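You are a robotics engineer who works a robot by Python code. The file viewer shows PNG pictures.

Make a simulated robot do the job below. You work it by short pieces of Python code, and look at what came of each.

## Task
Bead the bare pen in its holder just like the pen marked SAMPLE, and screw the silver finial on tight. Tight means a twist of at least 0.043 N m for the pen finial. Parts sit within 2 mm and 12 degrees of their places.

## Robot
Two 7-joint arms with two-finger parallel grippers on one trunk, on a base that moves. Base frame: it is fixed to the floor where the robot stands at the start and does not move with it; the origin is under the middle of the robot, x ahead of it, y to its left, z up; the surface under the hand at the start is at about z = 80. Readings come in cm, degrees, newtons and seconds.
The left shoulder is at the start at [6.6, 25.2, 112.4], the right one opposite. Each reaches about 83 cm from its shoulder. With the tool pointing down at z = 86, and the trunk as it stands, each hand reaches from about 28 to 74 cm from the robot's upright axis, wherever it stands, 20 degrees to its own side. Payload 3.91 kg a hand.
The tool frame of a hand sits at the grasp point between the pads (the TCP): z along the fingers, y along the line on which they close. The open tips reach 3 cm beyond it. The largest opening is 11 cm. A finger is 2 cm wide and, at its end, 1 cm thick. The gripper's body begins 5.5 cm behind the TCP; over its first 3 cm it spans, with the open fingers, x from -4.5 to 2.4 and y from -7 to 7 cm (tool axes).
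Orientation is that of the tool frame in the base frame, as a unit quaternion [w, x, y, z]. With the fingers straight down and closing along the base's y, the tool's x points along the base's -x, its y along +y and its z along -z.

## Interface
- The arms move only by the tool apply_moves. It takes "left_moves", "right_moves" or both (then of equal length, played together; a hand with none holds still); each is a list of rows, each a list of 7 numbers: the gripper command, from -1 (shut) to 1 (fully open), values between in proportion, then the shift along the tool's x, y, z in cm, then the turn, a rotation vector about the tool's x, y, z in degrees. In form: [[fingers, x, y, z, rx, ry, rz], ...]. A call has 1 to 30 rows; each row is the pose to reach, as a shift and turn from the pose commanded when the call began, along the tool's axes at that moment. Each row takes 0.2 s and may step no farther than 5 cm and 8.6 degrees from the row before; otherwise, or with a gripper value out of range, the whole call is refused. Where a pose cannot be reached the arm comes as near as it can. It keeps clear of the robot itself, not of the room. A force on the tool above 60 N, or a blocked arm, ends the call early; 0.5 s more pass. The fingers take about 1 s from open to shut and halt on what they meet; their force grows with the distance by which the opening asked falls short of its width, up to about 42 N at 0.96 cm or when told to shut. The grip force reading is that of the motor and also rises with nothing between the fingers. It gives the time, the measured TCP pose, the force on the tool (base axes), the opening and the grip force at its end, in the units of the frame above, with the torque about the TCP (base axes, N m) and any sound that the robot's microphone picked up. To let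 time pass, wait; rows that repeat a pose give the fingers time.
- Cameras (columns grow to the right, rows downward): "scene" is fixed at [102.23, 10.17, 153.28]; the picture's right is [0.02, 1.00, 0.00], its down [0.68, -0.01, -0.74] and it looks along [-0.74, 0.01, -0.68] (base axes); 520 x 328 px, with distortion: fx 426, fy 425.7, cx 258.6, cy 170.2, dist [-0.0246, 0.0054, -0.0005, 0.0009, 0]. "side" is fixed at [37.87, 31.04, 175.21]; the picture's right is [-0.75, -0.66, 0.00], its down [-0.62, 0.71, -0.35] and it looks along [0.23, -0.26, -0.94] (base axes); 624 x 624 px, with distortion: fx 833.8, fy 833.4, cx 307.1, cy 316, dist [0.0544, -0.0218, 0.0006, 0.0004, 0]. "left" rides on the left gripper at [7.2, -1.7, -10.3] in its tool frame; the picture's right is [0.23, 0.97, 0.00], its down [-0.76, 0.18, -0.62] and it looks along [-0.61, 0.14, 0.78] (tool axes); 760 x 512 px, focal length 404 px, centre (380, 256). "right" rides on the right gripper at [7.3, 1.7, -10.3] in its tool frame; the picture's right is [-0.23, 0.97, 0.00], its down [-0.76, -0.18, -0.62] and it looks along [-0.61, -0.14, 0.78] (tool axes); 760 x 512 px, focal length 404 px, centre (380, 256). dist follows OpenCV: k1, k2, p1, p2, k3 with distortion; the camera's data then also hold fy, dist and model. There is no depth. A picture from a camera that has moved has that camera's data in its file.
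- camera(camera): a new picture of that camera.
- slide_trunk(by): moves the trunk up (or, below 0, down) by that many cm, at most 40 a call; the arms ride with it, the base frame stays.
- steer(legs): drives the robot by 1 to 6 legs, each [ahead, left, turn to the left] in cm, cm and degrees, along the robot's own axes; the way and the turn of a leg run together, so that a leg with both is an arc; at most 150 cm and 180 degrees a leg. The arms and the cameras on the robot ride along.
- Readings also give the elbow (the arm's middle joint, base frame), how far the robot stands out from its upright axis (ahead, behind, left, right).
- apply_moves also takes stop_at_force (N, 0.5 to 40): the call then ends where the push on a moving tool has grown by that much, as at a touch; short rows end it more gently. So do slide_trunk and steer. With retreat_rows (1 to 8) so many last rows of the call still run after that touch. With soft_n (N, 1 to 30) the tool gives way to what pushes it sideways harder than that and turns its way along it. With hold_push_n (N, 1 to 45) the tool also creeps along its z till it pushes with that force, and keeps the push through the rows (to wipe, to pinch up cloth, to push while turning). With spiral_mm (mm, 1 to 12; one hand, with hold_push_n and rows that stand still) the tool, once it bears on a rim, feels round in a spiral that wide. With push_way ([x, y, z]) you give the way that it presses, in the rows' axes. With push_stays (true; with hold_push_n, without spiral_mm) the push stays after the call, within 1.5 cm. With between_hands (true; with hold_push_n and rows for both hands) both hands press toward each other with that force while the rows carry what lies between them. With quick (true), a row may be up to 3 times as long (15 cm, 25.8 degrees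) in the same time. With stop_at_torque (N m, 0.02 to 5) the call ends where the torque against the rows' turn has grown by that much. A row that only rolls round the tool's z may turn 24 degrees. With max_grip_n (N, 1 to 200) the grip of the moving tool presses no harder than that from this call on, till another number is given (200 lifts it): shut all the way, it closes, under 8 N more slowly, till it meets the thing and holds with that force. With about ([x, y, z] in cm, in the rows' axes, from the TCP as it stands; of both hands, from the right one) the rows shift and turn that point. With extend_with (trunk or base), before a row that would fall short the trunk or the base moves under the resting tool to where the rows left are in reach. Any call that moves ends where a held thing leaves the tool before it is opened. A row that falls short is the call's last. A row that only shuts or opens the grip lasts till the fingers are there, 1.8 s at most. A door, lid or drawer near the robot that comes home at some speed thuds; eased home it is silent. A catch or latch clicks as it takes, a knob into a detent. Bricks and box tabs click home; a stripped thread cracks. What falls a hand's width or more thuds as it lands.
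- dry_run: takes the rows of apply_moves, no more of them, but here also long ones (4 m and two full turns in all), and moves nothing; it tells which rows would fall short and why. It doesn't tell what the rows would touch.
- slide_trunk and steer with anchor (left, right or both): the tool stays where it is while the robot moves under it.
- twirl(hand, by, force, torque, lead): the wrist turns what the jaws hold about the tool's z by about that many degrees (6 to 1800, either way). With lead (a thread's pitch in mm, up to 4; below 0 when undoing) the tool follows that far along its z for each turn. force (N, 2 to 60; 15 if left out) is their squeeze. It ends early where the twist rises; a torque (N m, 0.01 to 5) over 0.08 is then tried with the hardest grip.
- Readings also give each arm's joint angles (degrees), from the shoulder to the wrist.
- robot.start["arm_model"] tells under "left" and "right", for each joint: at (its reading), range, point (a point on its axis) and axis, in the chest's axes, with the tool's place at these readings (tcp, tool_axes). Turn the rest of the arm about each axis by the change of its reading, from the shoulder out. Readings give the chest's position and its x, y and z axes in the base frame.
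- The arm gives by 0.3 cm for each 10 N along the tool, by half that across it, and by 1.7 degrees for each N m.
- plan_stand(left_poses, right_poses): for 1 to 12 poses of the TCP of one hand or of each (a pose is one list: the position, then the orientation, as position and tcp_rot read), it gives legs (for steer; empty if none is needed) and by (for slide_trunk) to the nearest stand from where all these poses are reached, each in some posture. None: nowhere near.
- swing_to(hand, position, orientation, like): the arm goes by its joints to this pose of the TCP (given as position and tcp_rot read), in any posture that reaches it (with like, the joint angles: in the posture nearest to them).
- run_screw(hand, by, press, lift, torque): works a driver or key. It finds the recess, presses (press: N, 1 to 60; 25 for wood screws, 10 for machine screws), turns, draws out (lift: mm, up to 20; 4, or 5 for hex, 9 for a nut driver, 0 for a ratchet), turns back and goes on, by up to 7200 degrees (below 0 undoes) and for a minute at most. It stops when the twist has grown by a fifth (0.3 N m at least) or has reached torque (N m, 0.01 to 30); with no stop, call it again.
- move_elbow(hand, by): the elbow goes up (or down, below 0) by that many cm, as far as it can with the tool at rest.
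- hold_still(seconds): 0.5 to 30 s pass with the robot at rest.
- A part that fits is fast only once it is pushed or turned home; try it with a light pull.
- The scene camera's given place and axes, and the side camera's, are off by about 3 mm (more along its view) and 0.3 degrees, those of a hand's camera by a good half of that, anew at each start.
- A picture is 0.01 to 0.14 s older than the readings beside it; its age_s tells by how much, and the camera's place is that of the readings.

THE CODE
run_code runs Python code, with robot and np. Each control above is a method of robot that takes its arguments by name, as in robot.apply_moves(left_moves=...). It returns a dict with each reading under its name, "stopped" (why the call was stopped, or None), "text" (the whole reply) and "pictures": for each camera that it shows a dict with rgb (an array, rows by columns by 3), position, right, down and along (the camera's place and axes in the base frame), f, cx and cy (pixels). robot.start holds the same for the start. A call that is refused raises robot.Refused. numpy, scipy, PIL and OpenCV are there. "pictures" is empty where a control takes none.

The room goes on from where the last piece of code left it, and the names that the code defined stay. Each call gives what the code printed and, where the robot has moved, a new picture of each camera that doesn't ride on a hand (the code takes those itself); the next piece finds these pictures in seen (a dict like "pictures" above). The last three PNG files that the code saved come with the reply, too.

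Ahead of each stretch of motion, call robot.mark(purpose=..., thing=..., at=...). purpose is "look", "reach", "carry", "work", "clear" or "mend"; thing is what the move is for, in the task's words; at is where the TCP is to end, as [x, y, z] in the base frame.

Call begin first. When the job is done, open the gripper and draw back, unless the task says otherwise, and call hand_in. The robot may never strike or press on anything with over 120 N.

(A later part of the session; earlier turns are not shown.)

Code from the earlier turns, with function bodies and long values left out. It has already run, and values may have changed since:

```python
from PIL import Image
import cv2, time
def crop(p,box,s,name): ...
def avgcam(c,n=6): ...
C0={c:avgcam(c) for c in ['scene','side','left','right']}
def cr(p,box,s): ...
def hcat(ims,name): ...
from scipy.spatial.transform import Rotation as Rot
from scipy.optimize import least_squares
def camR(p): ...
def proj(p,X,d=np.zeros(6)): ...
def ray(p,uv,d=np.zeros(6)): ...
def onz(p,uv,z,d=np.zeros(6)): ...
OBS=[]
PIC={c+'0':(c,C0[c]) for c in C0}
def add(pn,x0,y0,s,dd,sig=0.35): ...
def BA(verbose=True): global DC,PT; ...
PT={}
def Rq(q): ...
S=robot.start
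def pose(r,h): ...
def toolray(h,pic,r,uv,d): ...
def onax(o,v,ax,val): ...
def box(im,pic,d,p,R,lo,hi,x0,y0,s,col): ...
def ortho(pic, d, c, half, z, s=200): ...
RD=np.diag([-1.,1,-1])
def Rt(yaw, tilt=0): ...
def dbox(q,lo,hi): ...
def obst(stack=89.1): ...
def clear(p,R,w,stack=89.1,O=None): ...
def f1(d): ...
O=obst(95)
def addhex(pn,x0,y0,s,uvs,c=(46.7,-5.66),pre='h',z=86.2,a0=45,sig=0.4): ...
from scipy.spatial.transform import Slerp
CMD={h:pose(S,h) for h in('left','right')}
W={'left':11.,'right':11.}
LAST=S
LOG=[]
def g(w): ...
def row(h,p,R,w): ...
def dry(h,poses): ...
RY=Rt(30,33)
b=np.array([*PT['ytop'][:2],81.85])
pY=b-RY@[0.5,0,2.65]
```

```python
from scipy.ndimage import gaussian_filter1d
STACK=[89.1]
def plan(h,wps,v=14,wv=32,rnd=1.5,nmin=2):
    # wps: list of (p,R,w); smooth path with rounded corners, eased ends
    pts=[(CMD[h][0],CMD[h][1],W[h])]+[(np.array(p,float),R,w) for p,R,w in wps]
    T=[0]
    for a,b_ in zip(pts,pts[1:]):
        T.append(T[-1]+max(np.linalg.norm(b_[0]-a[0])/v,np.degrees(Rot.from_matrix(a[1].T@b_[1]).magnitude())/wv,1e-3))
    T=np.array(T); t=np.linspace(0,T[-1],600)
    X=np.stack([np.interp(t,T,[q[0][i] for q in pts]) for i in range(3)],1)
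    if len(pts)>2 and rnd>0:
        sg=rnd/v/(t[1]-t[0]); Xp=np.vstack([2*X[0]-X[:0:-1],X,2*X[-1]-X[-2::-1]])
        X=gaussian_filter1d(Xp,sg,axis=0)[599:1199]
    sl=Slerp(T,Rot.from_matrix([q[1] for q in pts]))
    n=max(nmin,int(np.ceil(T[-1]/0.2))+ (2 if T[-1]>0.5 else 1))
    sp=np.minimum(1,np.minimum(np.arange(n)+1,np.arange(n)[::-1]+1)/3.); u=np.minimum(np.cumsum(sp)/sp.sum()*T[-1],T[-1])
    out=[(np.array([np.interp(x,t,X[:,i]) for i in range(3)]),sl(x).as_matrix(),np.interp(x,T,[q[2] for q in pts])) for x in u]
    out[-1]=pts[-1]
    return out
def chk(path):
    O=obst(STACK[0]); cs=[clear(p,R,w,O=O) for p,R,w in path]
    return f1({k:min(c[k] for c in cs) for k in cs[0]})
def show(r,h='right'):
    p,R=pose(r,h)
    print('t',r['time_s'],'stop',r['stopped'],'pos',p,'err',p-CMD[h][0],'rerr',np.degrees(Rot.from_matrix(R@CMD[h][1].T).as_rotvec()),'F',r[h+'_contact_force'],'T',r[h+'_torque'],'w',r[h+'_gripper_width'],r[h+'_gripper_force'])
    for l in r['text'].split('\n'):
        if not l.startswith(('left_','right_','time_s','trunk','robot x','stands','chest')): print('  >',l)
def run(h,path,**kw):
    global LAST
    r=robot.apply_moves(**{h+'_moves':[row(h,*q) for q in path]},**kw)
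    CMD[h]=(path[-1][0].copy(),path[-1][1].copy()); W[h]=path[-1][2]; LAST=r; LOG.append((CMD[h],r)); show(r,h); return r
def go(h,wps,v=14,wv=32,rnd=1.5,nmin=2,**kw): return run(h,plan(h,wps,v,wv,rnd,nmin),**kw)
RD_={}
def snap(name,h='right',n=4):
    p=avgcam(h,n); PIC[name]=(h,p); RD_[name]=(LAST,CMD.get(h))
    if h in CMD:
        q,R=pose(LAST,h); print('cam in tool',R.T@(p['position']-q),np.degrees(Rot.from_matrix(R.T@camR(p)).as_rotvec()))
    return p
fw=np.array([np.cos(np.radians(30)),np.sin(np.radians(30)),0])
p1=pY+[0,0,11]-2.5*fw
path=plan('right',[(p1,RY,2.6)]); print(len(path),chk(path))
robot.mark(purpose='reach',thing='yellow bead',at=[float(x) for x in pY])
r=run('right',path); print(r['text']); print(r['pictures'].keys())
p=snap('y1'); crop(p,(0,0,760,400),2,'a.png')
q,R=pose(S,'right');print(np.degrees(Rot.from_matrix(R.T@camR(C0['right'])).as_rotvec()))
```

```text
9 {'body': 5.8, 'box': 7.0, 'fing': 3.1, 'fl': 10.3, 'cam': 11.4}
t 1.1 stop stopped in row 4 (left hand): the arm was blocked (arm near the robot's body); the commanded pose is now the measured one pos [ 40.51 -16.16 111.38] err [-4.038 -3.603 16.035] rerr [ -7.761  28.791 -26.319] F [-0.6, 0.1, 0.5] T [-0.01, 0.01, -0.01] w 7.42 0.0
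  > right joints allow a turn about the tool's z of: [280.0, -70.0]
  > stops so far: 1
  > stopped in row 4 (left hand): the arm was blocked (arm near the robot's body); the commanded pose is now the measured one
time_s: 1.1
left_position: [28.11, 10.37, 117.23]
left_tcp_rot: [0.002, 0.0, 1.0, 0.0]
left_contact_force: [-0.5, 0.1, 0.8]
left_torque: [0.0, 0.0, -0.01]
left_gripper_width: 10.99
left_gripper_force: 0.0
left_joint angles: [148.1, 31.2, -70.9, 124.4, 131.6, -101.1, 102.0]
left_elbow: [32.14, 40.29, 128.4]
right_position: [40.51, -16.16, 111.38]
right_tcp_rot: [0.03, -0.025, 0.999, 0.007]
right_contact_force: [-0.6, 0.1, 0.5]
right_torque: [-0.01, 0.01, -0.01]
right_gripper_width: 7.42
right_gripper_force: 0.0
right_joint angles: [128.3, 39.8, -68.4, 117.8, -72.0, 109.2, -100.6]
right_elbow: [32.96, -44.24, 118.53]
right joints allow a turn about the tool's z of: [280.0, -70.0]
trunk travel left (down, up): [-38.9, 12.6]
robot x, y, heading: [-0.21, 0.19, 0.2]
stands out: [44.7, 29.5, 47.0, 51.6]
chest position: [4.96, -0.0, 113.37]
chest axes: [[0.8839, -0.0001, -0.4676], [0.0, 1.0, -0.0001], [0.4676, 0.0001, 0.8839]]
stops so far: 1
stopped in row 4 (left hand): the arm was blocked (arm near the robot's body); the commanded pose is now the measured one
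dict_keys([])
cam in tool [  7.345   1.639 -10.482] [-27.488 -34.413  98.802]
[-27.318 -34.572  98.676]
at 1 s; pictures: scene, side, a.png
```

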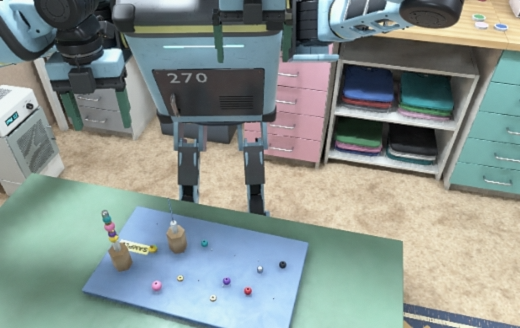

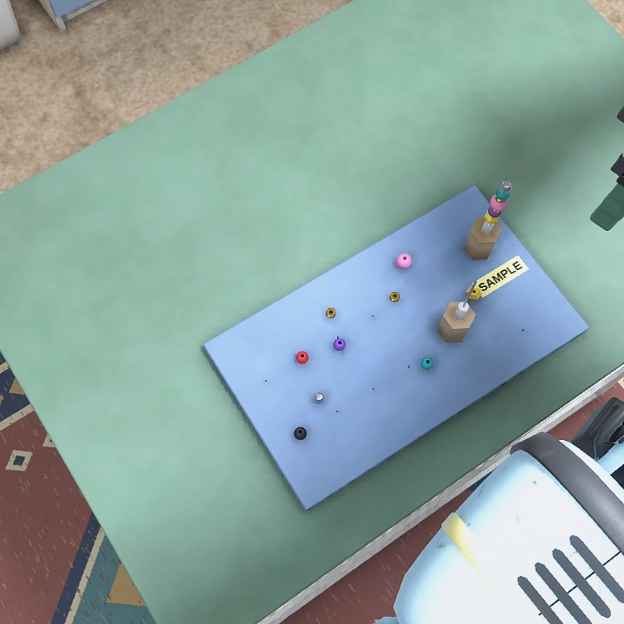

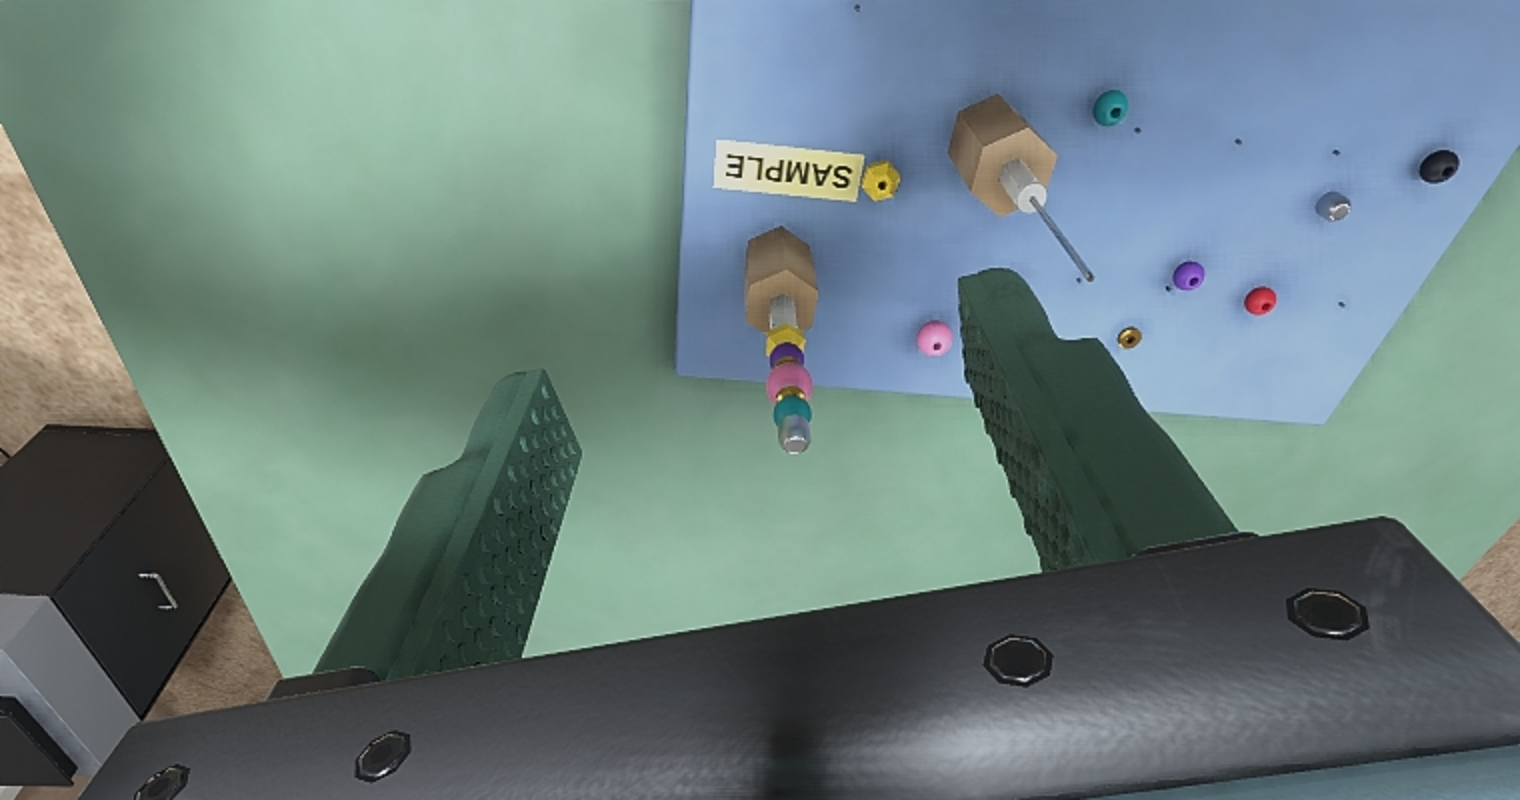

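```python
def sync(h,r=None):
    r=r or LAST; CMD[h]=pose(r,h)
sync('left');sync('right');W['right']=7.4
pl=plan('left',[([39,23,107],Rt(-65,30),11)],wv=30); 
pr=plan('right',[(p1,RY,2.6)],nmin=len(pl)); print(len(pl),len(pr),chk(pr))
d=robot.dry_run(left_moves=[row('left',*q) for q in pl],right_moves=[row('right',*q) for q in pr]); print(d['text'])
if 'every row' in d['text']:
    robot.mark(purpose='mend',thing='left hand clear of the body, right hand on to the yellow bead',at=[float(x) for x in p1])
    r=robot.apply_moves(left_moves=[row('left',*q) for q in pl],right_moves=[row('right',*q) for q in pr])
    CMD['left']=pl[-1][:2];CMD['right']=pr[-1][:2];W['right']=2.6;LAST=r;show(r,'left');show(r);print(r['text'])
    p=snap('y2'); crop(p,(0,0,760,400),2,'a.png')
    p=snap('l2','left'); crop(p,(0,0,760,400),2,'b.png')
```

```text
14 14 {'body': 5.8, 'box': 7.0, 'fing': 3.3, 'fl': 10.3, 'cam': 11.4}
every row is in reach
t 4.3 stop None pos [ 38.9   23.09 106.93] err [-0.1   0.09 -0.07] rerr [-0.065  0.091 -0.008] F [-0.4, 0.6, -0.2] T [0.0, 0.01, 0.0] w 10.99 0.0
  > left joints allow a turn about the tool's z of: [170.0, -170.0]
  > right joints allow a turn about the tool's z of: [320.0, -80.0]
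  > stops so far: 1
t 4.3 stop None pos [ 44.49 -12.48  95.19] err [-0.058  0.077 -0.155] rerr [-0.195 -0.019  0.049] F [-1.1, 0.2, 0.2] T [0.03, 0.0, -0.02] w 2.61 0.1
  > left joints allow a turn about the tool's z of: [170.0, -170.0]
  > right joints allow a turn about the tool's z of: [320.0, -80.0]
  > stops so far: 1
time_s: 4.3
left_position: [38.9, 23.09, 106.93]
left_tcp_rot: [0.218, 0.519, 0.815, -0.14]
left_contact_force: [-0.4, 0.6, -0.2]
left_torque: [0.0, 0.01, 0.0]
left_gripper_width: 10.99
left_gripper_force: 0.0
left_joint angles: [109.3, 71.6, -57.0, 133.2, 106.4, -79.8, -1.3]
left_elbow: [19.52, 56.13, 112.13]
right_position: [44.49, -12.48, 95.19]
right_tcp_rot: [0.274, -0.249, 0.926, 0.072]
right_contact_force: [-1.1, 0.2, 0.2]
right_torque: [0.03, 0.0, -0.02]
right_gripper_width: 2.61
right_gripper_force: 0.1
right_joint angles: [111.5, 48.5, -86.1, 135.5, -121.5, 74.8, -120.2]
right_elbow: [30.75, -48.17, 110.15]
left joints allow a turn about the tool's z of: [170.0, -170.0]
right joints allow a turn about the tool's z of: [320.0, -80.0]
trunk travel left (down, up): [-38.9, 12.6]
robot x, y, heading: [-0.21, 0.19, 0.2]
stands out: [47.7, 29.5, 63.3, 54.7]
chest position: [4.91, -0.02, 113.44]
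chest axes: [[0.8848, 0.0, -0.466], [0.0, 1.0, -0.0001], [0.466, 0.0, 0.8848]]
stops so far: 1
cam in tool [  7.158   1.652 -10.489] [-27.512 -34.412  98.725]
cam in tool [  7.191  -1.69  -10.203] [-32.661 -25.761  73.826]
at 4 s; pictures: scene, side, a.png, b.png
```

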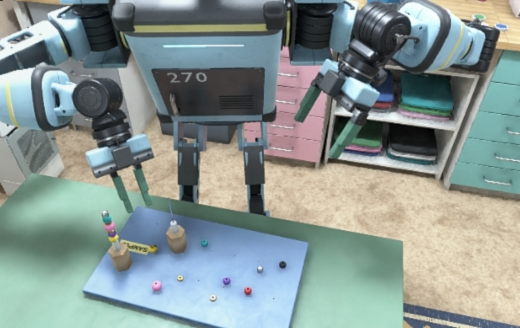

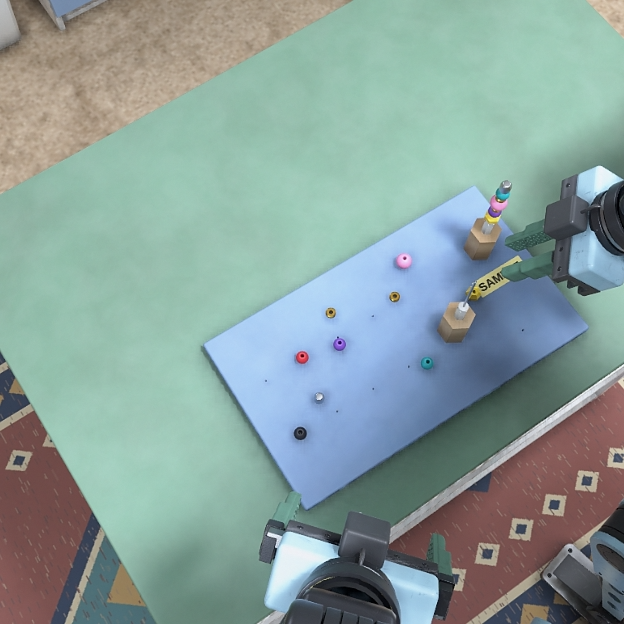

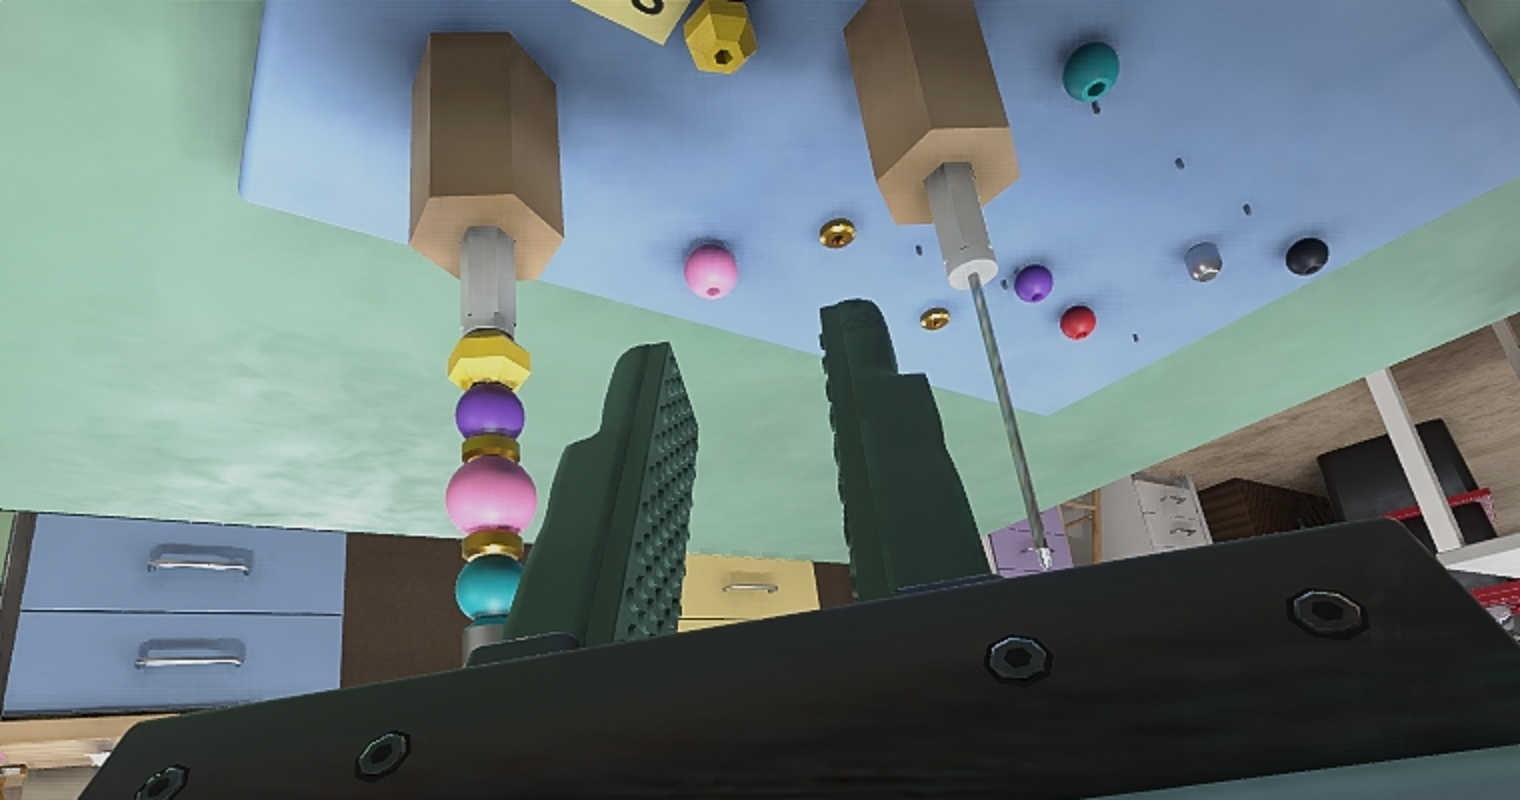

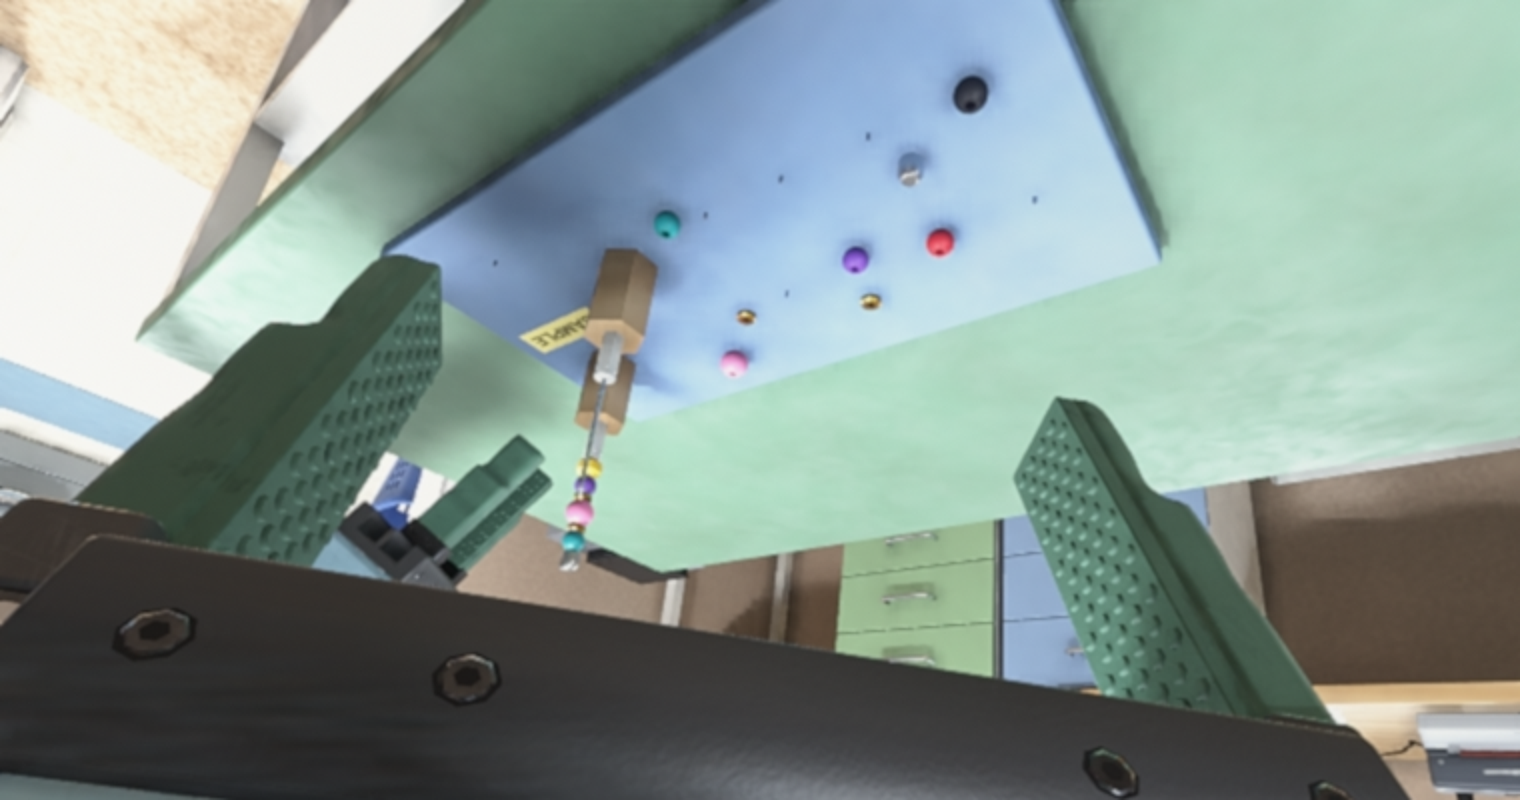

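```python
crop(PIC['y2'][1],(400,0,580,300),5,'a.png')
crop(PIC['y2'][1],(190,0,390,340),5,'b.png')
hcat([cr(PIC['y1'][1],(420,35,580,185),7),cr(PIC['y2'][1],(505,250,535,295),20)],'c.png')
```

```text
at 4 s; pictures: a.png, b.png, c.png
```

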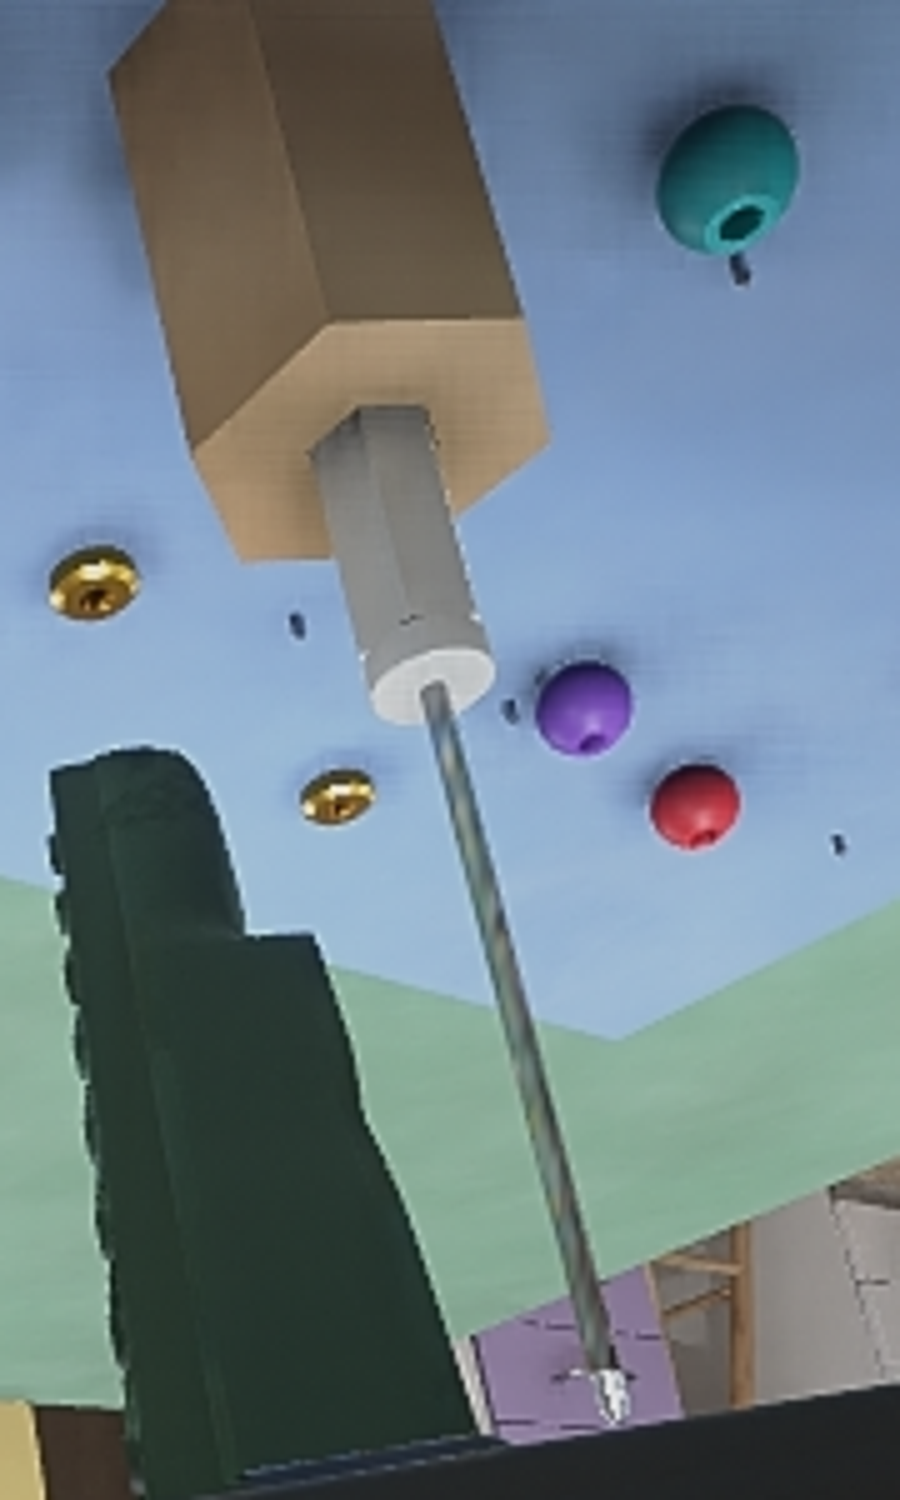

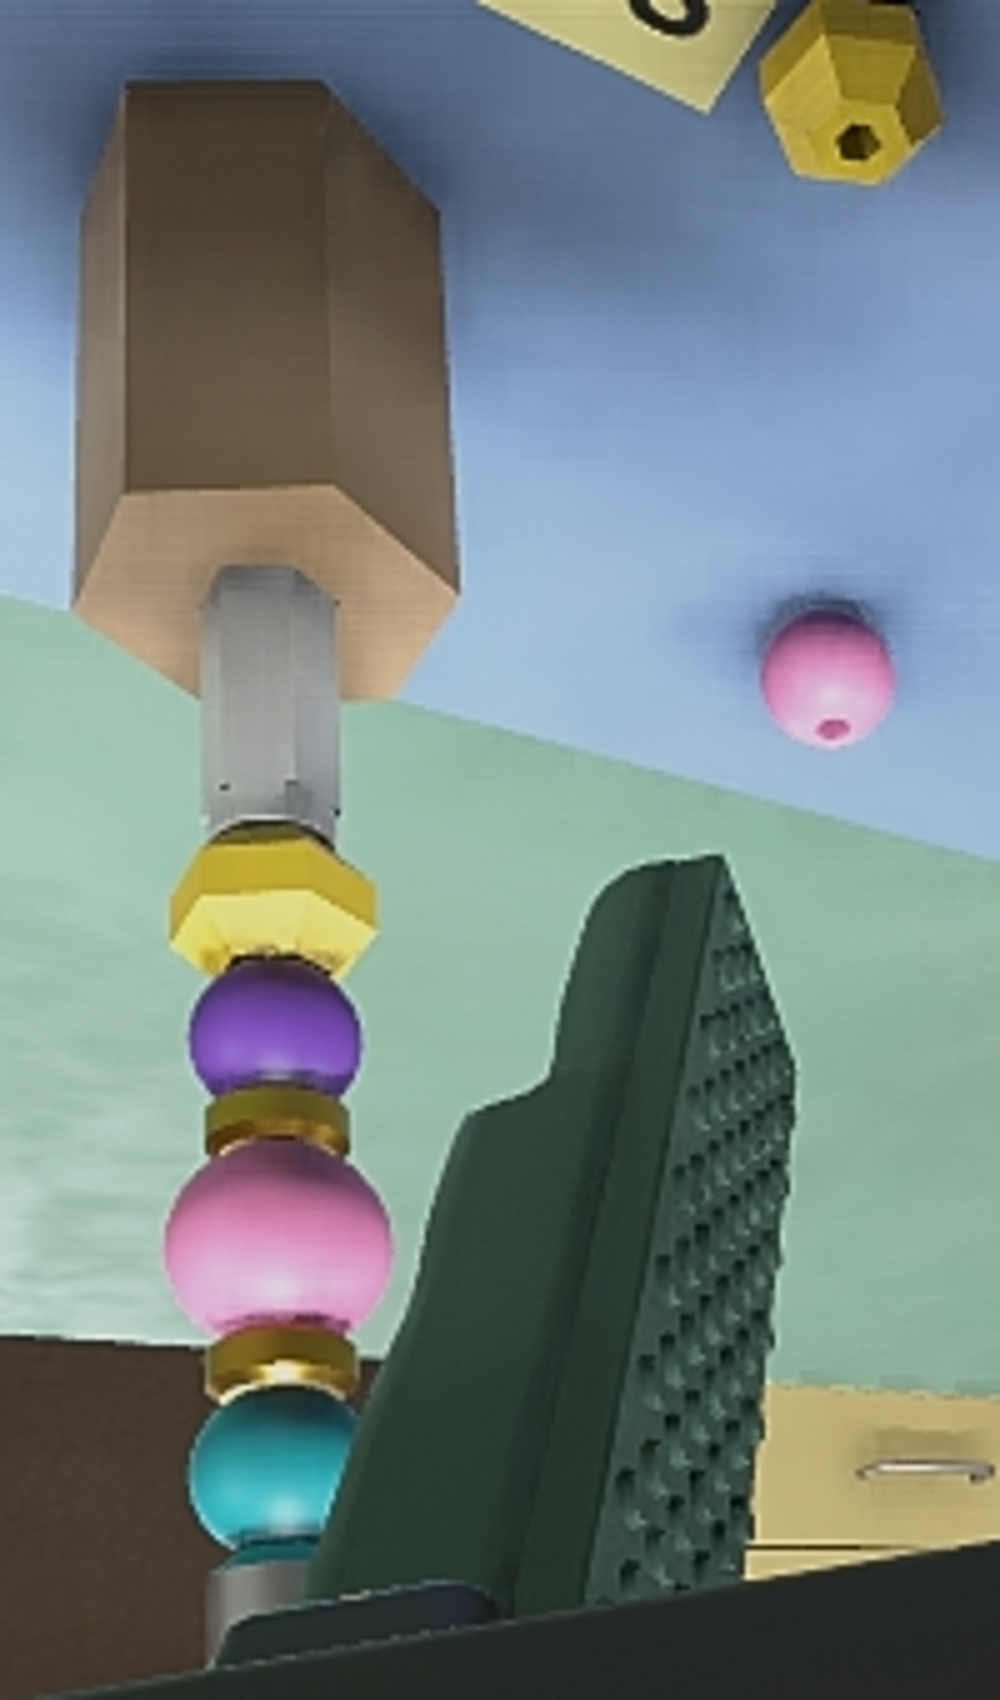

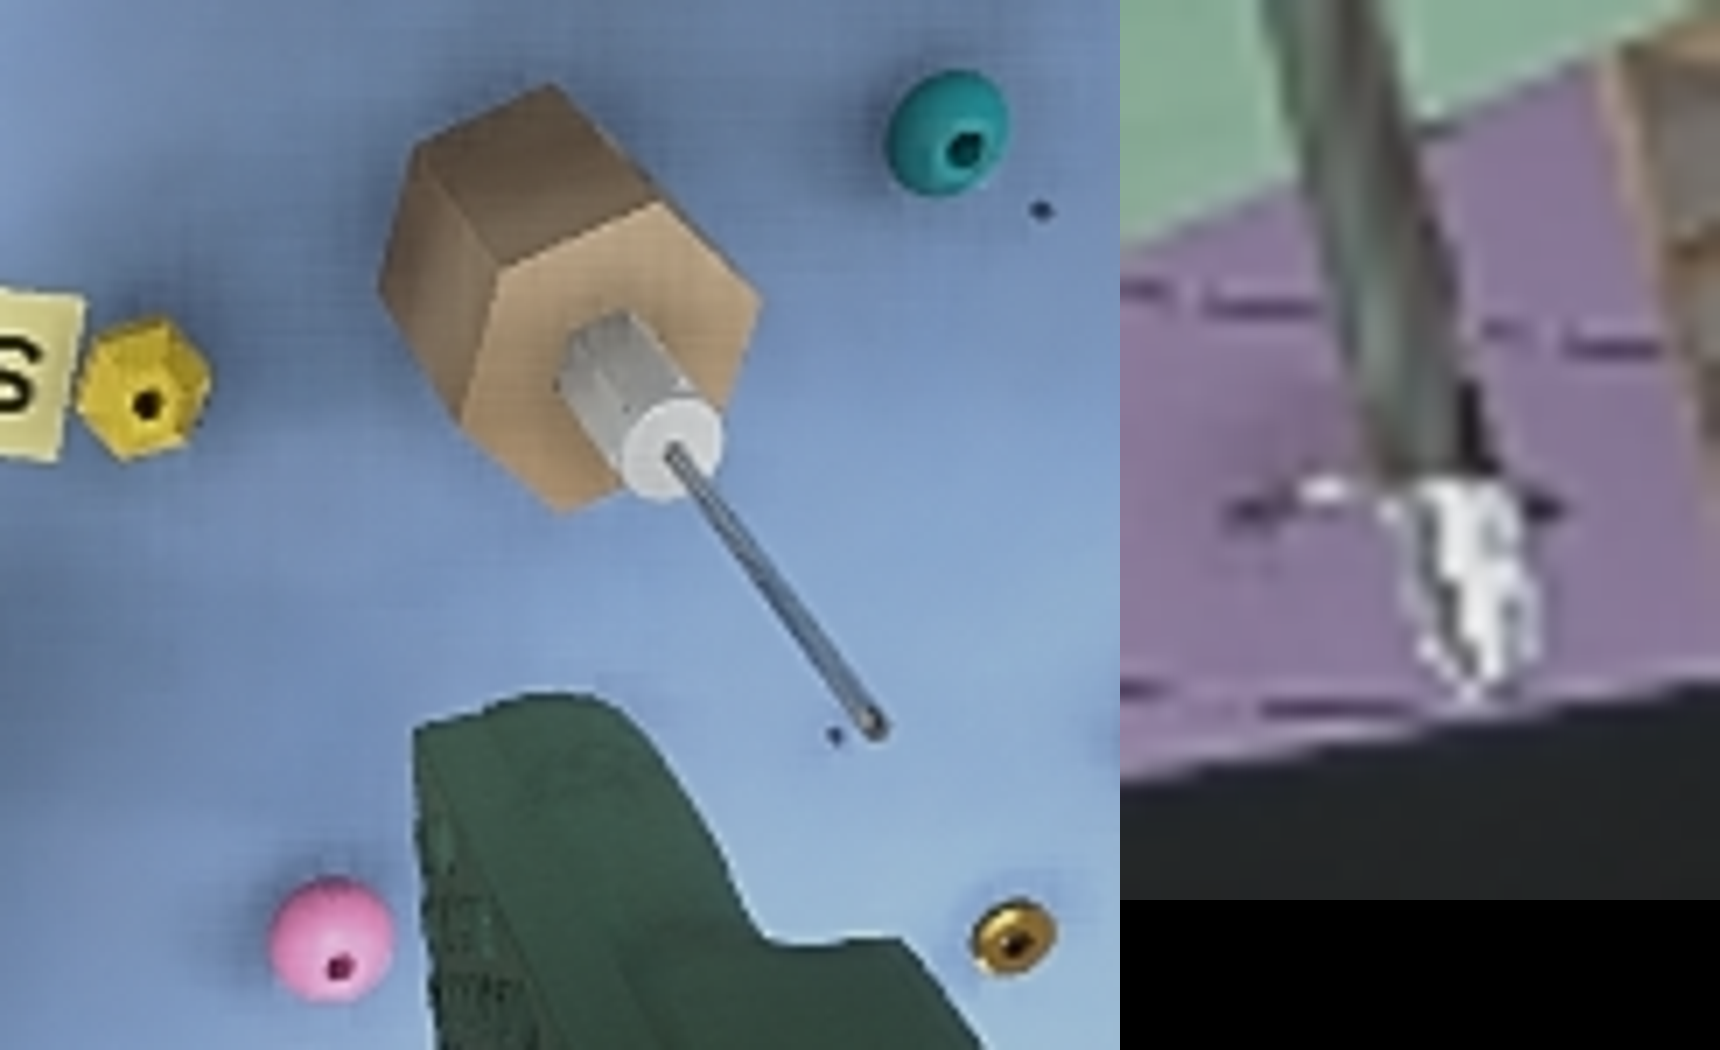

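```python
add('y2',400,0,5,dict(teal=(728,180),sp1=(94,583),sp2=(338,797),purple=(584,708),red=(695,806),d5=(297,625),d7=(511,711),d6=(839,844),d2=(739,268),h3=(329,322),h2=(522,317),h1=(550,440),h4=(192,457),h5=(241,561),rodb=(432,687)),0.3)
add('y2',190,0,5,dict(pink=(828,678),ytop=(858,143)),0.3)
add('y2',505-1120/20,250,20,dict(rodt=(1495,695)),0.4)
add('y2',0,0,2,dict(fin=(1203,262),black=(1307,256),d3=(1179.5,163),d4=(1247,209.5)),0.5)
add('y1',420,35,7,dict(teal=(948,133),d2=(1042,210),d5=(836,736),sp2=(1014,936),pink=(332,939),ytop=(148,404),h3=(498,270),h2=(657,200),h1=(763,298),h4=(459,422),h5=(563,516),rodb=(672,449),rodt=(877,731)),0.3)
add('y1',0,0,2,dict(purple=(1188.5,275.5),red=(1261,300.5),black=(1439.5,166),fin=(1333,206),d3=(1238.5,141.5),d4=(1336.5,152.5),d6=(1342,304.5),d1=(857,8)),0.5)
add('l2',0,0,2,dict(teal=(667,224),purple=(855.5,259.5),red=(940,242.5),black=(970.5,94.5),fin=(910,169),pink=(734,363.5),sp1=(746,317),sp2=(870.5,301.5),d1=(495.5,263),d2=(706,215),d3=(781,178.5),d4=(868.5,136),d5=(787,293.5),d6=(1035,199.5)),0.5)
# finger tip corners: (hand, opening, sx, sy, uv)
FO=[('right',10.99,1,1,np.array((1067,256))/2),('right',10.99,-1,1,np.array((1067,358))/2),('right',10.99,1,-1,np.array((453,389))/2),('right',10.99,-1,-1,np.array((497,470))/2),
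('right',7.42,1,1,np.array((420+413/7,35+730/7))),('right',7.42,1,-1,np.array((543,369))/2),('right',7.42,-1,-1,np.array((582,452))/2),
('right',2.61,1,1,np.array((400+50/5,772/5))),('right',2.61,1,-1,np.array((190+722/5,853/5))),('right',2.61,-1,-1,np.array((190+797/5,1068/5))),
('left',10.99,1,-1,np.array((441,266))/2),('left',10.99,-1,-1,np.array((441,362))/2),('left',10.99,1,1,np.array((1059,397))/2),('left',10.99,-1,1,np.array((1014,477))/2)]
RD_['right0']=(S,None);RD_['left0']=(S,None)
def intool(pn):
    h,p=PIC[pn]; q,R=pose(RD_[pn][0],h); return R.T@(p['position']-q),R.T@camR(p)
TC={}
for h,c in (('right',[7.3,1.7,-10.3]),('left',[7.2,-1.7,-10.3])):
    M=Rot.from_matrix([intool(pn)[1] for pn in PIC if PIC[pn][0]==h]).mean().as_matrix()
    TC[h]=dict(position=np.array(c),right=M[:,0],down=M[:,1],along=M[:,2],f=404.,cx=380.,cy=256.)
def viaTCP(pn):
    h,p=PIC[pn]
    if h not in TC: return p
    q=dict(p); R=camR(p)@camR(TC[h]).T; q['position']=pose(RD_[pn][0],h)[0]+R@TC[h]['position']; return q
def BA(verbose=True,mode='cam',sp=0.05,sr=0.08):
    global PT,DC,DP,FG
    names=sorted({o[1] for o in OBS}); cams=['scene','side','left','right']; pns=sorted({o[0] for o in OBS}); hp=[p for p in pns if PIC[p][0] in TC]
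    n0=27+6*len(hp)
    x0=np.concatenate([np.zeros(24),[3,1,0.05],np.zeros(6*len(hp))]+[PT.get(n,np.array([45,0,82.])) for n in names])
    G={pn:([names.index(o[1]) for o in OBS if o[0]==pn],np.array([o[2] for o in OBS if o[0]==pn]),np.array([[o[3]] for o in OBS if o[0]==pn])) for pn in pns}
    PP={pn:(PIC[pn][1] if mode=='cam' else viaTCP(pn)) for pn in pns}
    def res(x):
        d={c:x[6*i:6*i+6] for i,c in enumerate(cams)}; pts=x[n0:].reshape(-1,3); fz,fx,fy=x[24:27]
        dp={p:x[27+6*i:33+6*i] for i,p in enumerate(hp)}
        r=[((proj(PP[pn],pts[G[pn][0]],d[PIC[pn][0]]+dp.get(pn,0))-G[pn][1])/G[pn][2]).ravel() for pn in pns]
        r+=[(proj(TC[h],np.array([sx*fx,sy*(w/2+fy),fz]),d[h])-uv)/0.5 for h,w,sx,sy,uv in FO]
        r.append((x[24:27]-[3,1,.05])/[.1,.1,.05])
        for c in cams:
            k=1 if c in('scene','side') else 0.55
            r.append(d[c]/(k*np.array([.25,.25,.4,.25,.25,.25])))
        r+=[dp[p]/np.array([sp]*3+[sr]*3) for p in hp]
        return np.concatenate(r)
    s=least_squares(res,x0,loss='soft_l1',f_scale=2)
    DC={c:s.x[6*i:6*i+6] for i,c in enumerate(cams)}; PT={n:s.x[n0+3*i:n0+3+3*i] for i,n in enumerate(names)}; FG=s.x[24:27]
    DP={p:s.x[27+6*i:33+6*i] for i,p in enumerate(hp)}
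    if verbose:
        print(mode,'cost',s.cost,'rms',np.sqrt(np.mean(s.fun**2)),'max',abs(s.fun).max(),'FG',FG)
        for c in cams: print(c,DC[c])
        for p in hp: print(' ',p,DP[p])
        for n in names:
            if n in('rodb','rodt','ytop','teal','purple','pink','sp1','sp2','fin','d1','d5','d6','l1','l3'): print(n,PT[n])
BA(mode='tcp');BA(mode='cam')
```

```text
tcp cost 49.72254417820285 rms 0.5352301313135231 max 2.6512804666082843 FG [2.942 0.947 0.061]
scene [ 0.008 -0.285  0.346  0.137  0.029  0.097]
side [ 0.168  0.045  0.045  0.087 -0.035 -0.046]
left [ 0.129 -0.027  0.195  0.134 -0.038  0.015]
right [ 0.079  0.156  0.193 -0.1   -0.063  0.026]
  l2 [ 0.007 -0.001 -0.01   0.012 -0.004  0.023]
  left0 [-0.005 -0.013 -0.012  0.05  -0.021 -0.011]
  right0 [-0.022  0.05   0.013 -0.057  0.015  0.029]
  y1 [ 0.062 -0.026  0.001  0.004 -0.008 -0.08 ]
  y2 [-0.026 -0.007 -0.003  0.025 -0.036  0.103]
d1 [ 40.497 -11.022  81.582]
d5 [55.027 -0.683 81.602]
d6 [59.246 13.723 81.595]
fin [53.11  11.303 82.094]
l1 [ 46.673 -18.626  81.554]
l3 [ 46.568 -11.289  81.473]
pink [56.587 -8.455 82.352]
purple [55.577  4.821 82.09 ]
rodb [46.78  -5.567 89.224]
rodt [46.749 -5.571 96.387]
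sp1 [54.565 -4.286 81.721]
sp2 [59.019  2.369 81.734]
teal [46.387 -0.136 82.1  ]
ytop [ 47.668 -10.684  82.776]
cam cost 54.87463629515521 rms 0.5620501529304454 max 2.538866933756765 FG [2.89  0.948 0.062]
scene [-0.032 -0.401  0.316  0.166  0.011  0.125]
side [ 0.211  0.008 -0.079  0.115 -0.012 -0.064]
left [ 0.154 -0.036  0.14  -0.045 -0.12  -0.046]
right [ 0.089  0.187  0.151 -0.099 -0.091 -0.003]
  l2 [-0.013  0.022 -0.015 -0.017 -0.05   0.028]
  left0 [-0.004  0.025 -0.016 -0.018 -0.013 -0.047]
  right0 [-0.004  0.048  0.016 -0.057  0.023  0.03 ]
  y1 [ 0.085 -0.022  0.017 -0.001 -0.017 -0.088]
  y2 [-0.039 -0.07  -0.025  0.067 -0.028  0.081]
d1 [ 40.46  -11.078  81.785]
d5 [54.98  -0.748 81.81 ]
d6 [59.189 13.647 81.792]
fin [53.06  11.232 82.29 ]
l1 [ 46.632 -18.683  81.77 ]
l3 [ 46.526 -11.35   81.685]
pink [56.539 -8.517 82.568]
purple [55.528  4.754 82.291]
rodb [46.736 -5.625 89.439]
rodt [46.706 -5.622 96.6  ]
sp1 [54.518 -4.349 81.932]
sp2 [58.969  2.301 81.94 ]
teal [46.344 -0.199 82.304]
ytop [ 47.625 -10.745  82.995]
at 4 s; pictures: none, as the robot has not moved
```

```python
BA(False,mode='tcp')
from scipy.ndimage import map_coordinates
def applyd(p,d):
    q=dict(p); R=camR(p); q['position']=np.array(p['position'])+R@d[:3]; R=R@Rot.from_rotvec(np.radians(d[3:6])).as_matrix()
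    q['right'],q['down'],q['along']=R.T; return q
def cam(pn): return applyd(viaTCP(pn),DC[PIC[pn][0]]+DP.get(pn,np.zeros(6)))
def samp(p,uv):
    return np.stack([map_coordinates(p['rgb'][...,c].astype(float),[uv[...,1]-.5,uv[...,0]-.5],order=1,mode='nearest') for c in range(3)],-1)
def fitsph(p,X,r,span=0.25,fixr=False,ang=None):
    o=p['position']; D=np.linalg.norm(X-o); v=(X-o)/D; e1=np.cross(v,[0,0,1]); e1/=np.linalg.norm(e1); e2=np.cross(e1,v)
    A=np.radians(np.arange(0,360,5) if ang is None else ang); c=np.zeros(2); rr=r
    for sp in (span,span/2,span/3):
        t=np.linspace(rr-sp,rr+sp,41)
        Q=X+((c[0]+t[None]*np.cos(A)[:,None])[...,None]*e1+(c[1]+t[None]*np.sin(A)[:,None])[...,None]*e2)
        I=samp(p,proj(p,Q.reshape(-1,3)).reshape(len(A),-1,2))
        G=np.linalg.norm(gaussian_filter1d(I,max(1,0.6*D/p['f']/(t[1]-t[0])),axis=1,order=1,mode='nearest'),axis=2)
        tt=t[G.argmax(1)]; E=c+np.stack([tt*np.cos(A),tt*np.sin(A)],1)
        s=least_squares(lambda x:np.linalg.norm(E-x[:2],axis=1)-(r if fixr else x[2]),[*c,rr],loss='cauchy',f_scale=0.3*D/p['f'])
        c=s.x[:2]; rr=r if fixr else s.x[2]
    Y=X+c[0]*e1+c[1]*e2
    return Y,proj(p,Y),rr,float(np.median(abs(s.fun)))
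def onaxis(p,uv,xy):
    o,v=ray(p,uv); t=np.dot(np.array(xy)-o[:2],v[:2])/np.dot(v[:2],v[:2]); return o+t*v
c2=cam('y2')
for n,r in (('teal',.75),('purple',.75),('red',.75),('pink',.95),('black',.75)):
    for pn in ('y2','y1','right0','side0','l2'):
        Y,uv,rr,e=fitsph(cam(pn),PT[n],r); print(n,pn,Y-PT[n],round(rr,3),round(e,3))
sx=PT['stop'][:2]; print(PT['stop'])
for n,uv,r in (('purple',(275,1038),.75),('pink',(279,1245),.95),('teal',(280,1472),.75)):
    X=onaxis(c2,np.array([190+uv[0]/5,uv[1]/5]),sx); print(n,fitsph(c2,X,r))
for n,a,b_ in (('sp1',(205,1124),(350,1122)),('sp2',(206,1370),(358,1368)),('yel',(170,918),(378,912)),('fin',(208,1600),(284,1600))):
    A=onaxis(c2,np.array([190+a[0]/5,a[1]/5]),sx);B=onaxis(c2,np.array([190+b_[0]/5,b_[1]/5]),sx);print(n,(A+B)/2,np.linalg.norm(A-B))
print('rod d',np.linalg.norm(onaxis(c2,np.array([505+(1310-1120)/20,250+225/20]),PT['rodt'][:2])-onaxis(c2,np.array([505+(1432-1120)/20,250+195/20]),PT['rodt'][:2])))
print('hole d',np.linalg.norm(onz(c2,np.array([190+836/5,143/5]),82.78)-onz(c2,np.array([190+882/5,143/5]),82.78)))
```

```text
teal y2 [ 0.013 -0.01   0.   ] 0.739 0.005
teal y1 [ 0.017 -0.005  0.004] 0.738 0.007
teal right0 [ 0.025 -0.008  0.005] 0.747 0.007
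teal side0 [0.007 0.001 0.   ] 0.75 0.009
teal l2 [ 0.013  0.012 -0.007] 0.711 0.004
purple y2 [0.003 0.007 0.012] 0.735 0.009
purple y1 [ 0.029 -0.003  0.015] 0.739 0.01
purple right0 [ 0.023 -0.003  0.011] 0.741 0.01
purple side0 [-0.013  0.007 -0.005] 0.753 0.009
purple l2 [0.016 0.004 0.009] 0.712 0.004
red y2 [ 0.004 -0.006 -0.004] 0.73 0.009
red y1 [ 0.023 -0.029 -0.003] 0.726 0.008
red right0 [ 0.012 -0.016 -0.002] 0.728 0.007
red side0 [-0.014  0.001 -0.003] 0.74 0.006
red l2 [0.003 0.003 0.   ] 0.694 0.004
pink y2 [0.007 0.008 0.013] 0.943 0.008
pink y1 [0.075 0.005 0.047] 0.881 0.007
pink right0 [ 0.068 -0.003  0.039] 0.887 0.004
pink side0 [-0.03  -0.06   0.019] 0.854 0.003
pink l2 [0.037 0.018 0.005] 0.948 0.003
black y2 [ 0.005 -0.005 -0.004] 0.731 0.005
black y1 [0.039 0.004 0.022] 0.731 0.006
black right0 [0.025 0.008 0.017] 0.731 0.006
black side0 [ 0.003  0.005 -0.   ] 0.735 0.005
black l2 [ 0.01  -0.004  0.009] 0.708 0.004
[ 51.024 -16.239  97.224]
purple (array([ 51.028, -16.171,  91.191]), array([245.281, 207.921]), np.float64(0.7457637877176982), 0.011484308013707367)
pink (array([ 51.037, -16.166,  93.232]), array([246.079, 249.983]), np.float64(0.9546858125494911), 0.009317415798650586)
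teal (array([ 51.024, -16.196,  95.244]), array([246.063, 294.477]), np.float64(0.7324475227512889), 0.012098148967502553)
sp1 [ 51.    -16.167  92.033] 1.2283167614892554
sp2 [ 51.    -16.163  94.339] 1.2340352858011856
yel [ 50.973 -16.161  89.936] 1.832140264182733
fin [ 51.023 -16.477  96.312] 0.5885170190318376
rod d 0.24913022919076125
hole d 0.4585167998107566
at 4 s; pictures: none, as the robot has not moved
```

```python
def obst(stack=89.2):
    o=[]
    for z in np.arange(81.4,97.5,0.3):
        for c,r,top in (((51.02,-16.18),1.9 if z<86.6 else 0.65 if z<89.2 else 1.0,97.4),((46.77,-5.57),1.9 if z<86.6 else 0.65 if z<89.3 else 1.0 if z<stack else 0.12,96.5)):
            if z<top:
                for a in np.arange(0,6.28,0.4): o.append([c[0]+r*np.cos(a),c[1]+r*np.sin(a),z,0])
    return np.array(o)
b=PT['ytop']-[0,0,0.65]; bt=np.array([0.6,0,2.62]); pY=b-RY@bt
path=plan('right',[(pY+[0,0,1.8],RY,2.6)],v=10); print(chk(path),chk([(pY,RY,2.6)]))
robot.mark(purpose='reach',thing='yellow bead',at=[float(x) for x in pY])
def show(r,h='right'):
    p,R=pose(r,h)
    print('t',r['time_s'],'stop',r['stopped'],'pos',p,'err',p-CMD[h][0],'rerr',np.degrees(Rot.from_matrix(R@CMD[h][1].T).as_rotvec()),'F',r[h+'_contact_force'],'T',r[h+'_torque'],'w',r[h+'_gripper_width'],r[h+'_gripper_force'])
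    for l in r['text'].split('\n'):
        if not l.startswith(('left_','right_','time_s','trunk','robot x','stands','chest','left joints','stops so')): print('  >',l)
r=run('right',path)
p=snap('y3'); crop(p,(180,0,620,330),3,'a.png');crop(p,(290,80,460,230),8,'b.png')
```

```text
{'body': 1.1, 'box': 3.3, 'fing': 0.7, 'fl': 4.7, 'cam': 8.2} {'body': 1.1, 'box': 3.3, 'fing': 0.7, 'fl': 4.7, 'cam': 8.2}
t 6.1 stop None pos [ 46.87 -11.06  86.34] err [ 0.002  0.086 -0.11 ] rerr [-0.195 -0.019  0.049] F [-0.2, 0.2, 0.3] T [-0.02, 0.0, -0.01] w 2.61 0.0
  > right joints allow a turn about the tool's z of: [350.0, -100.0]
cam in tool [  7.278   1.677 -10.531] [-27.51  -34.396  98.857]
at 6 s; pictures: scene, side, a.png, b.png
```

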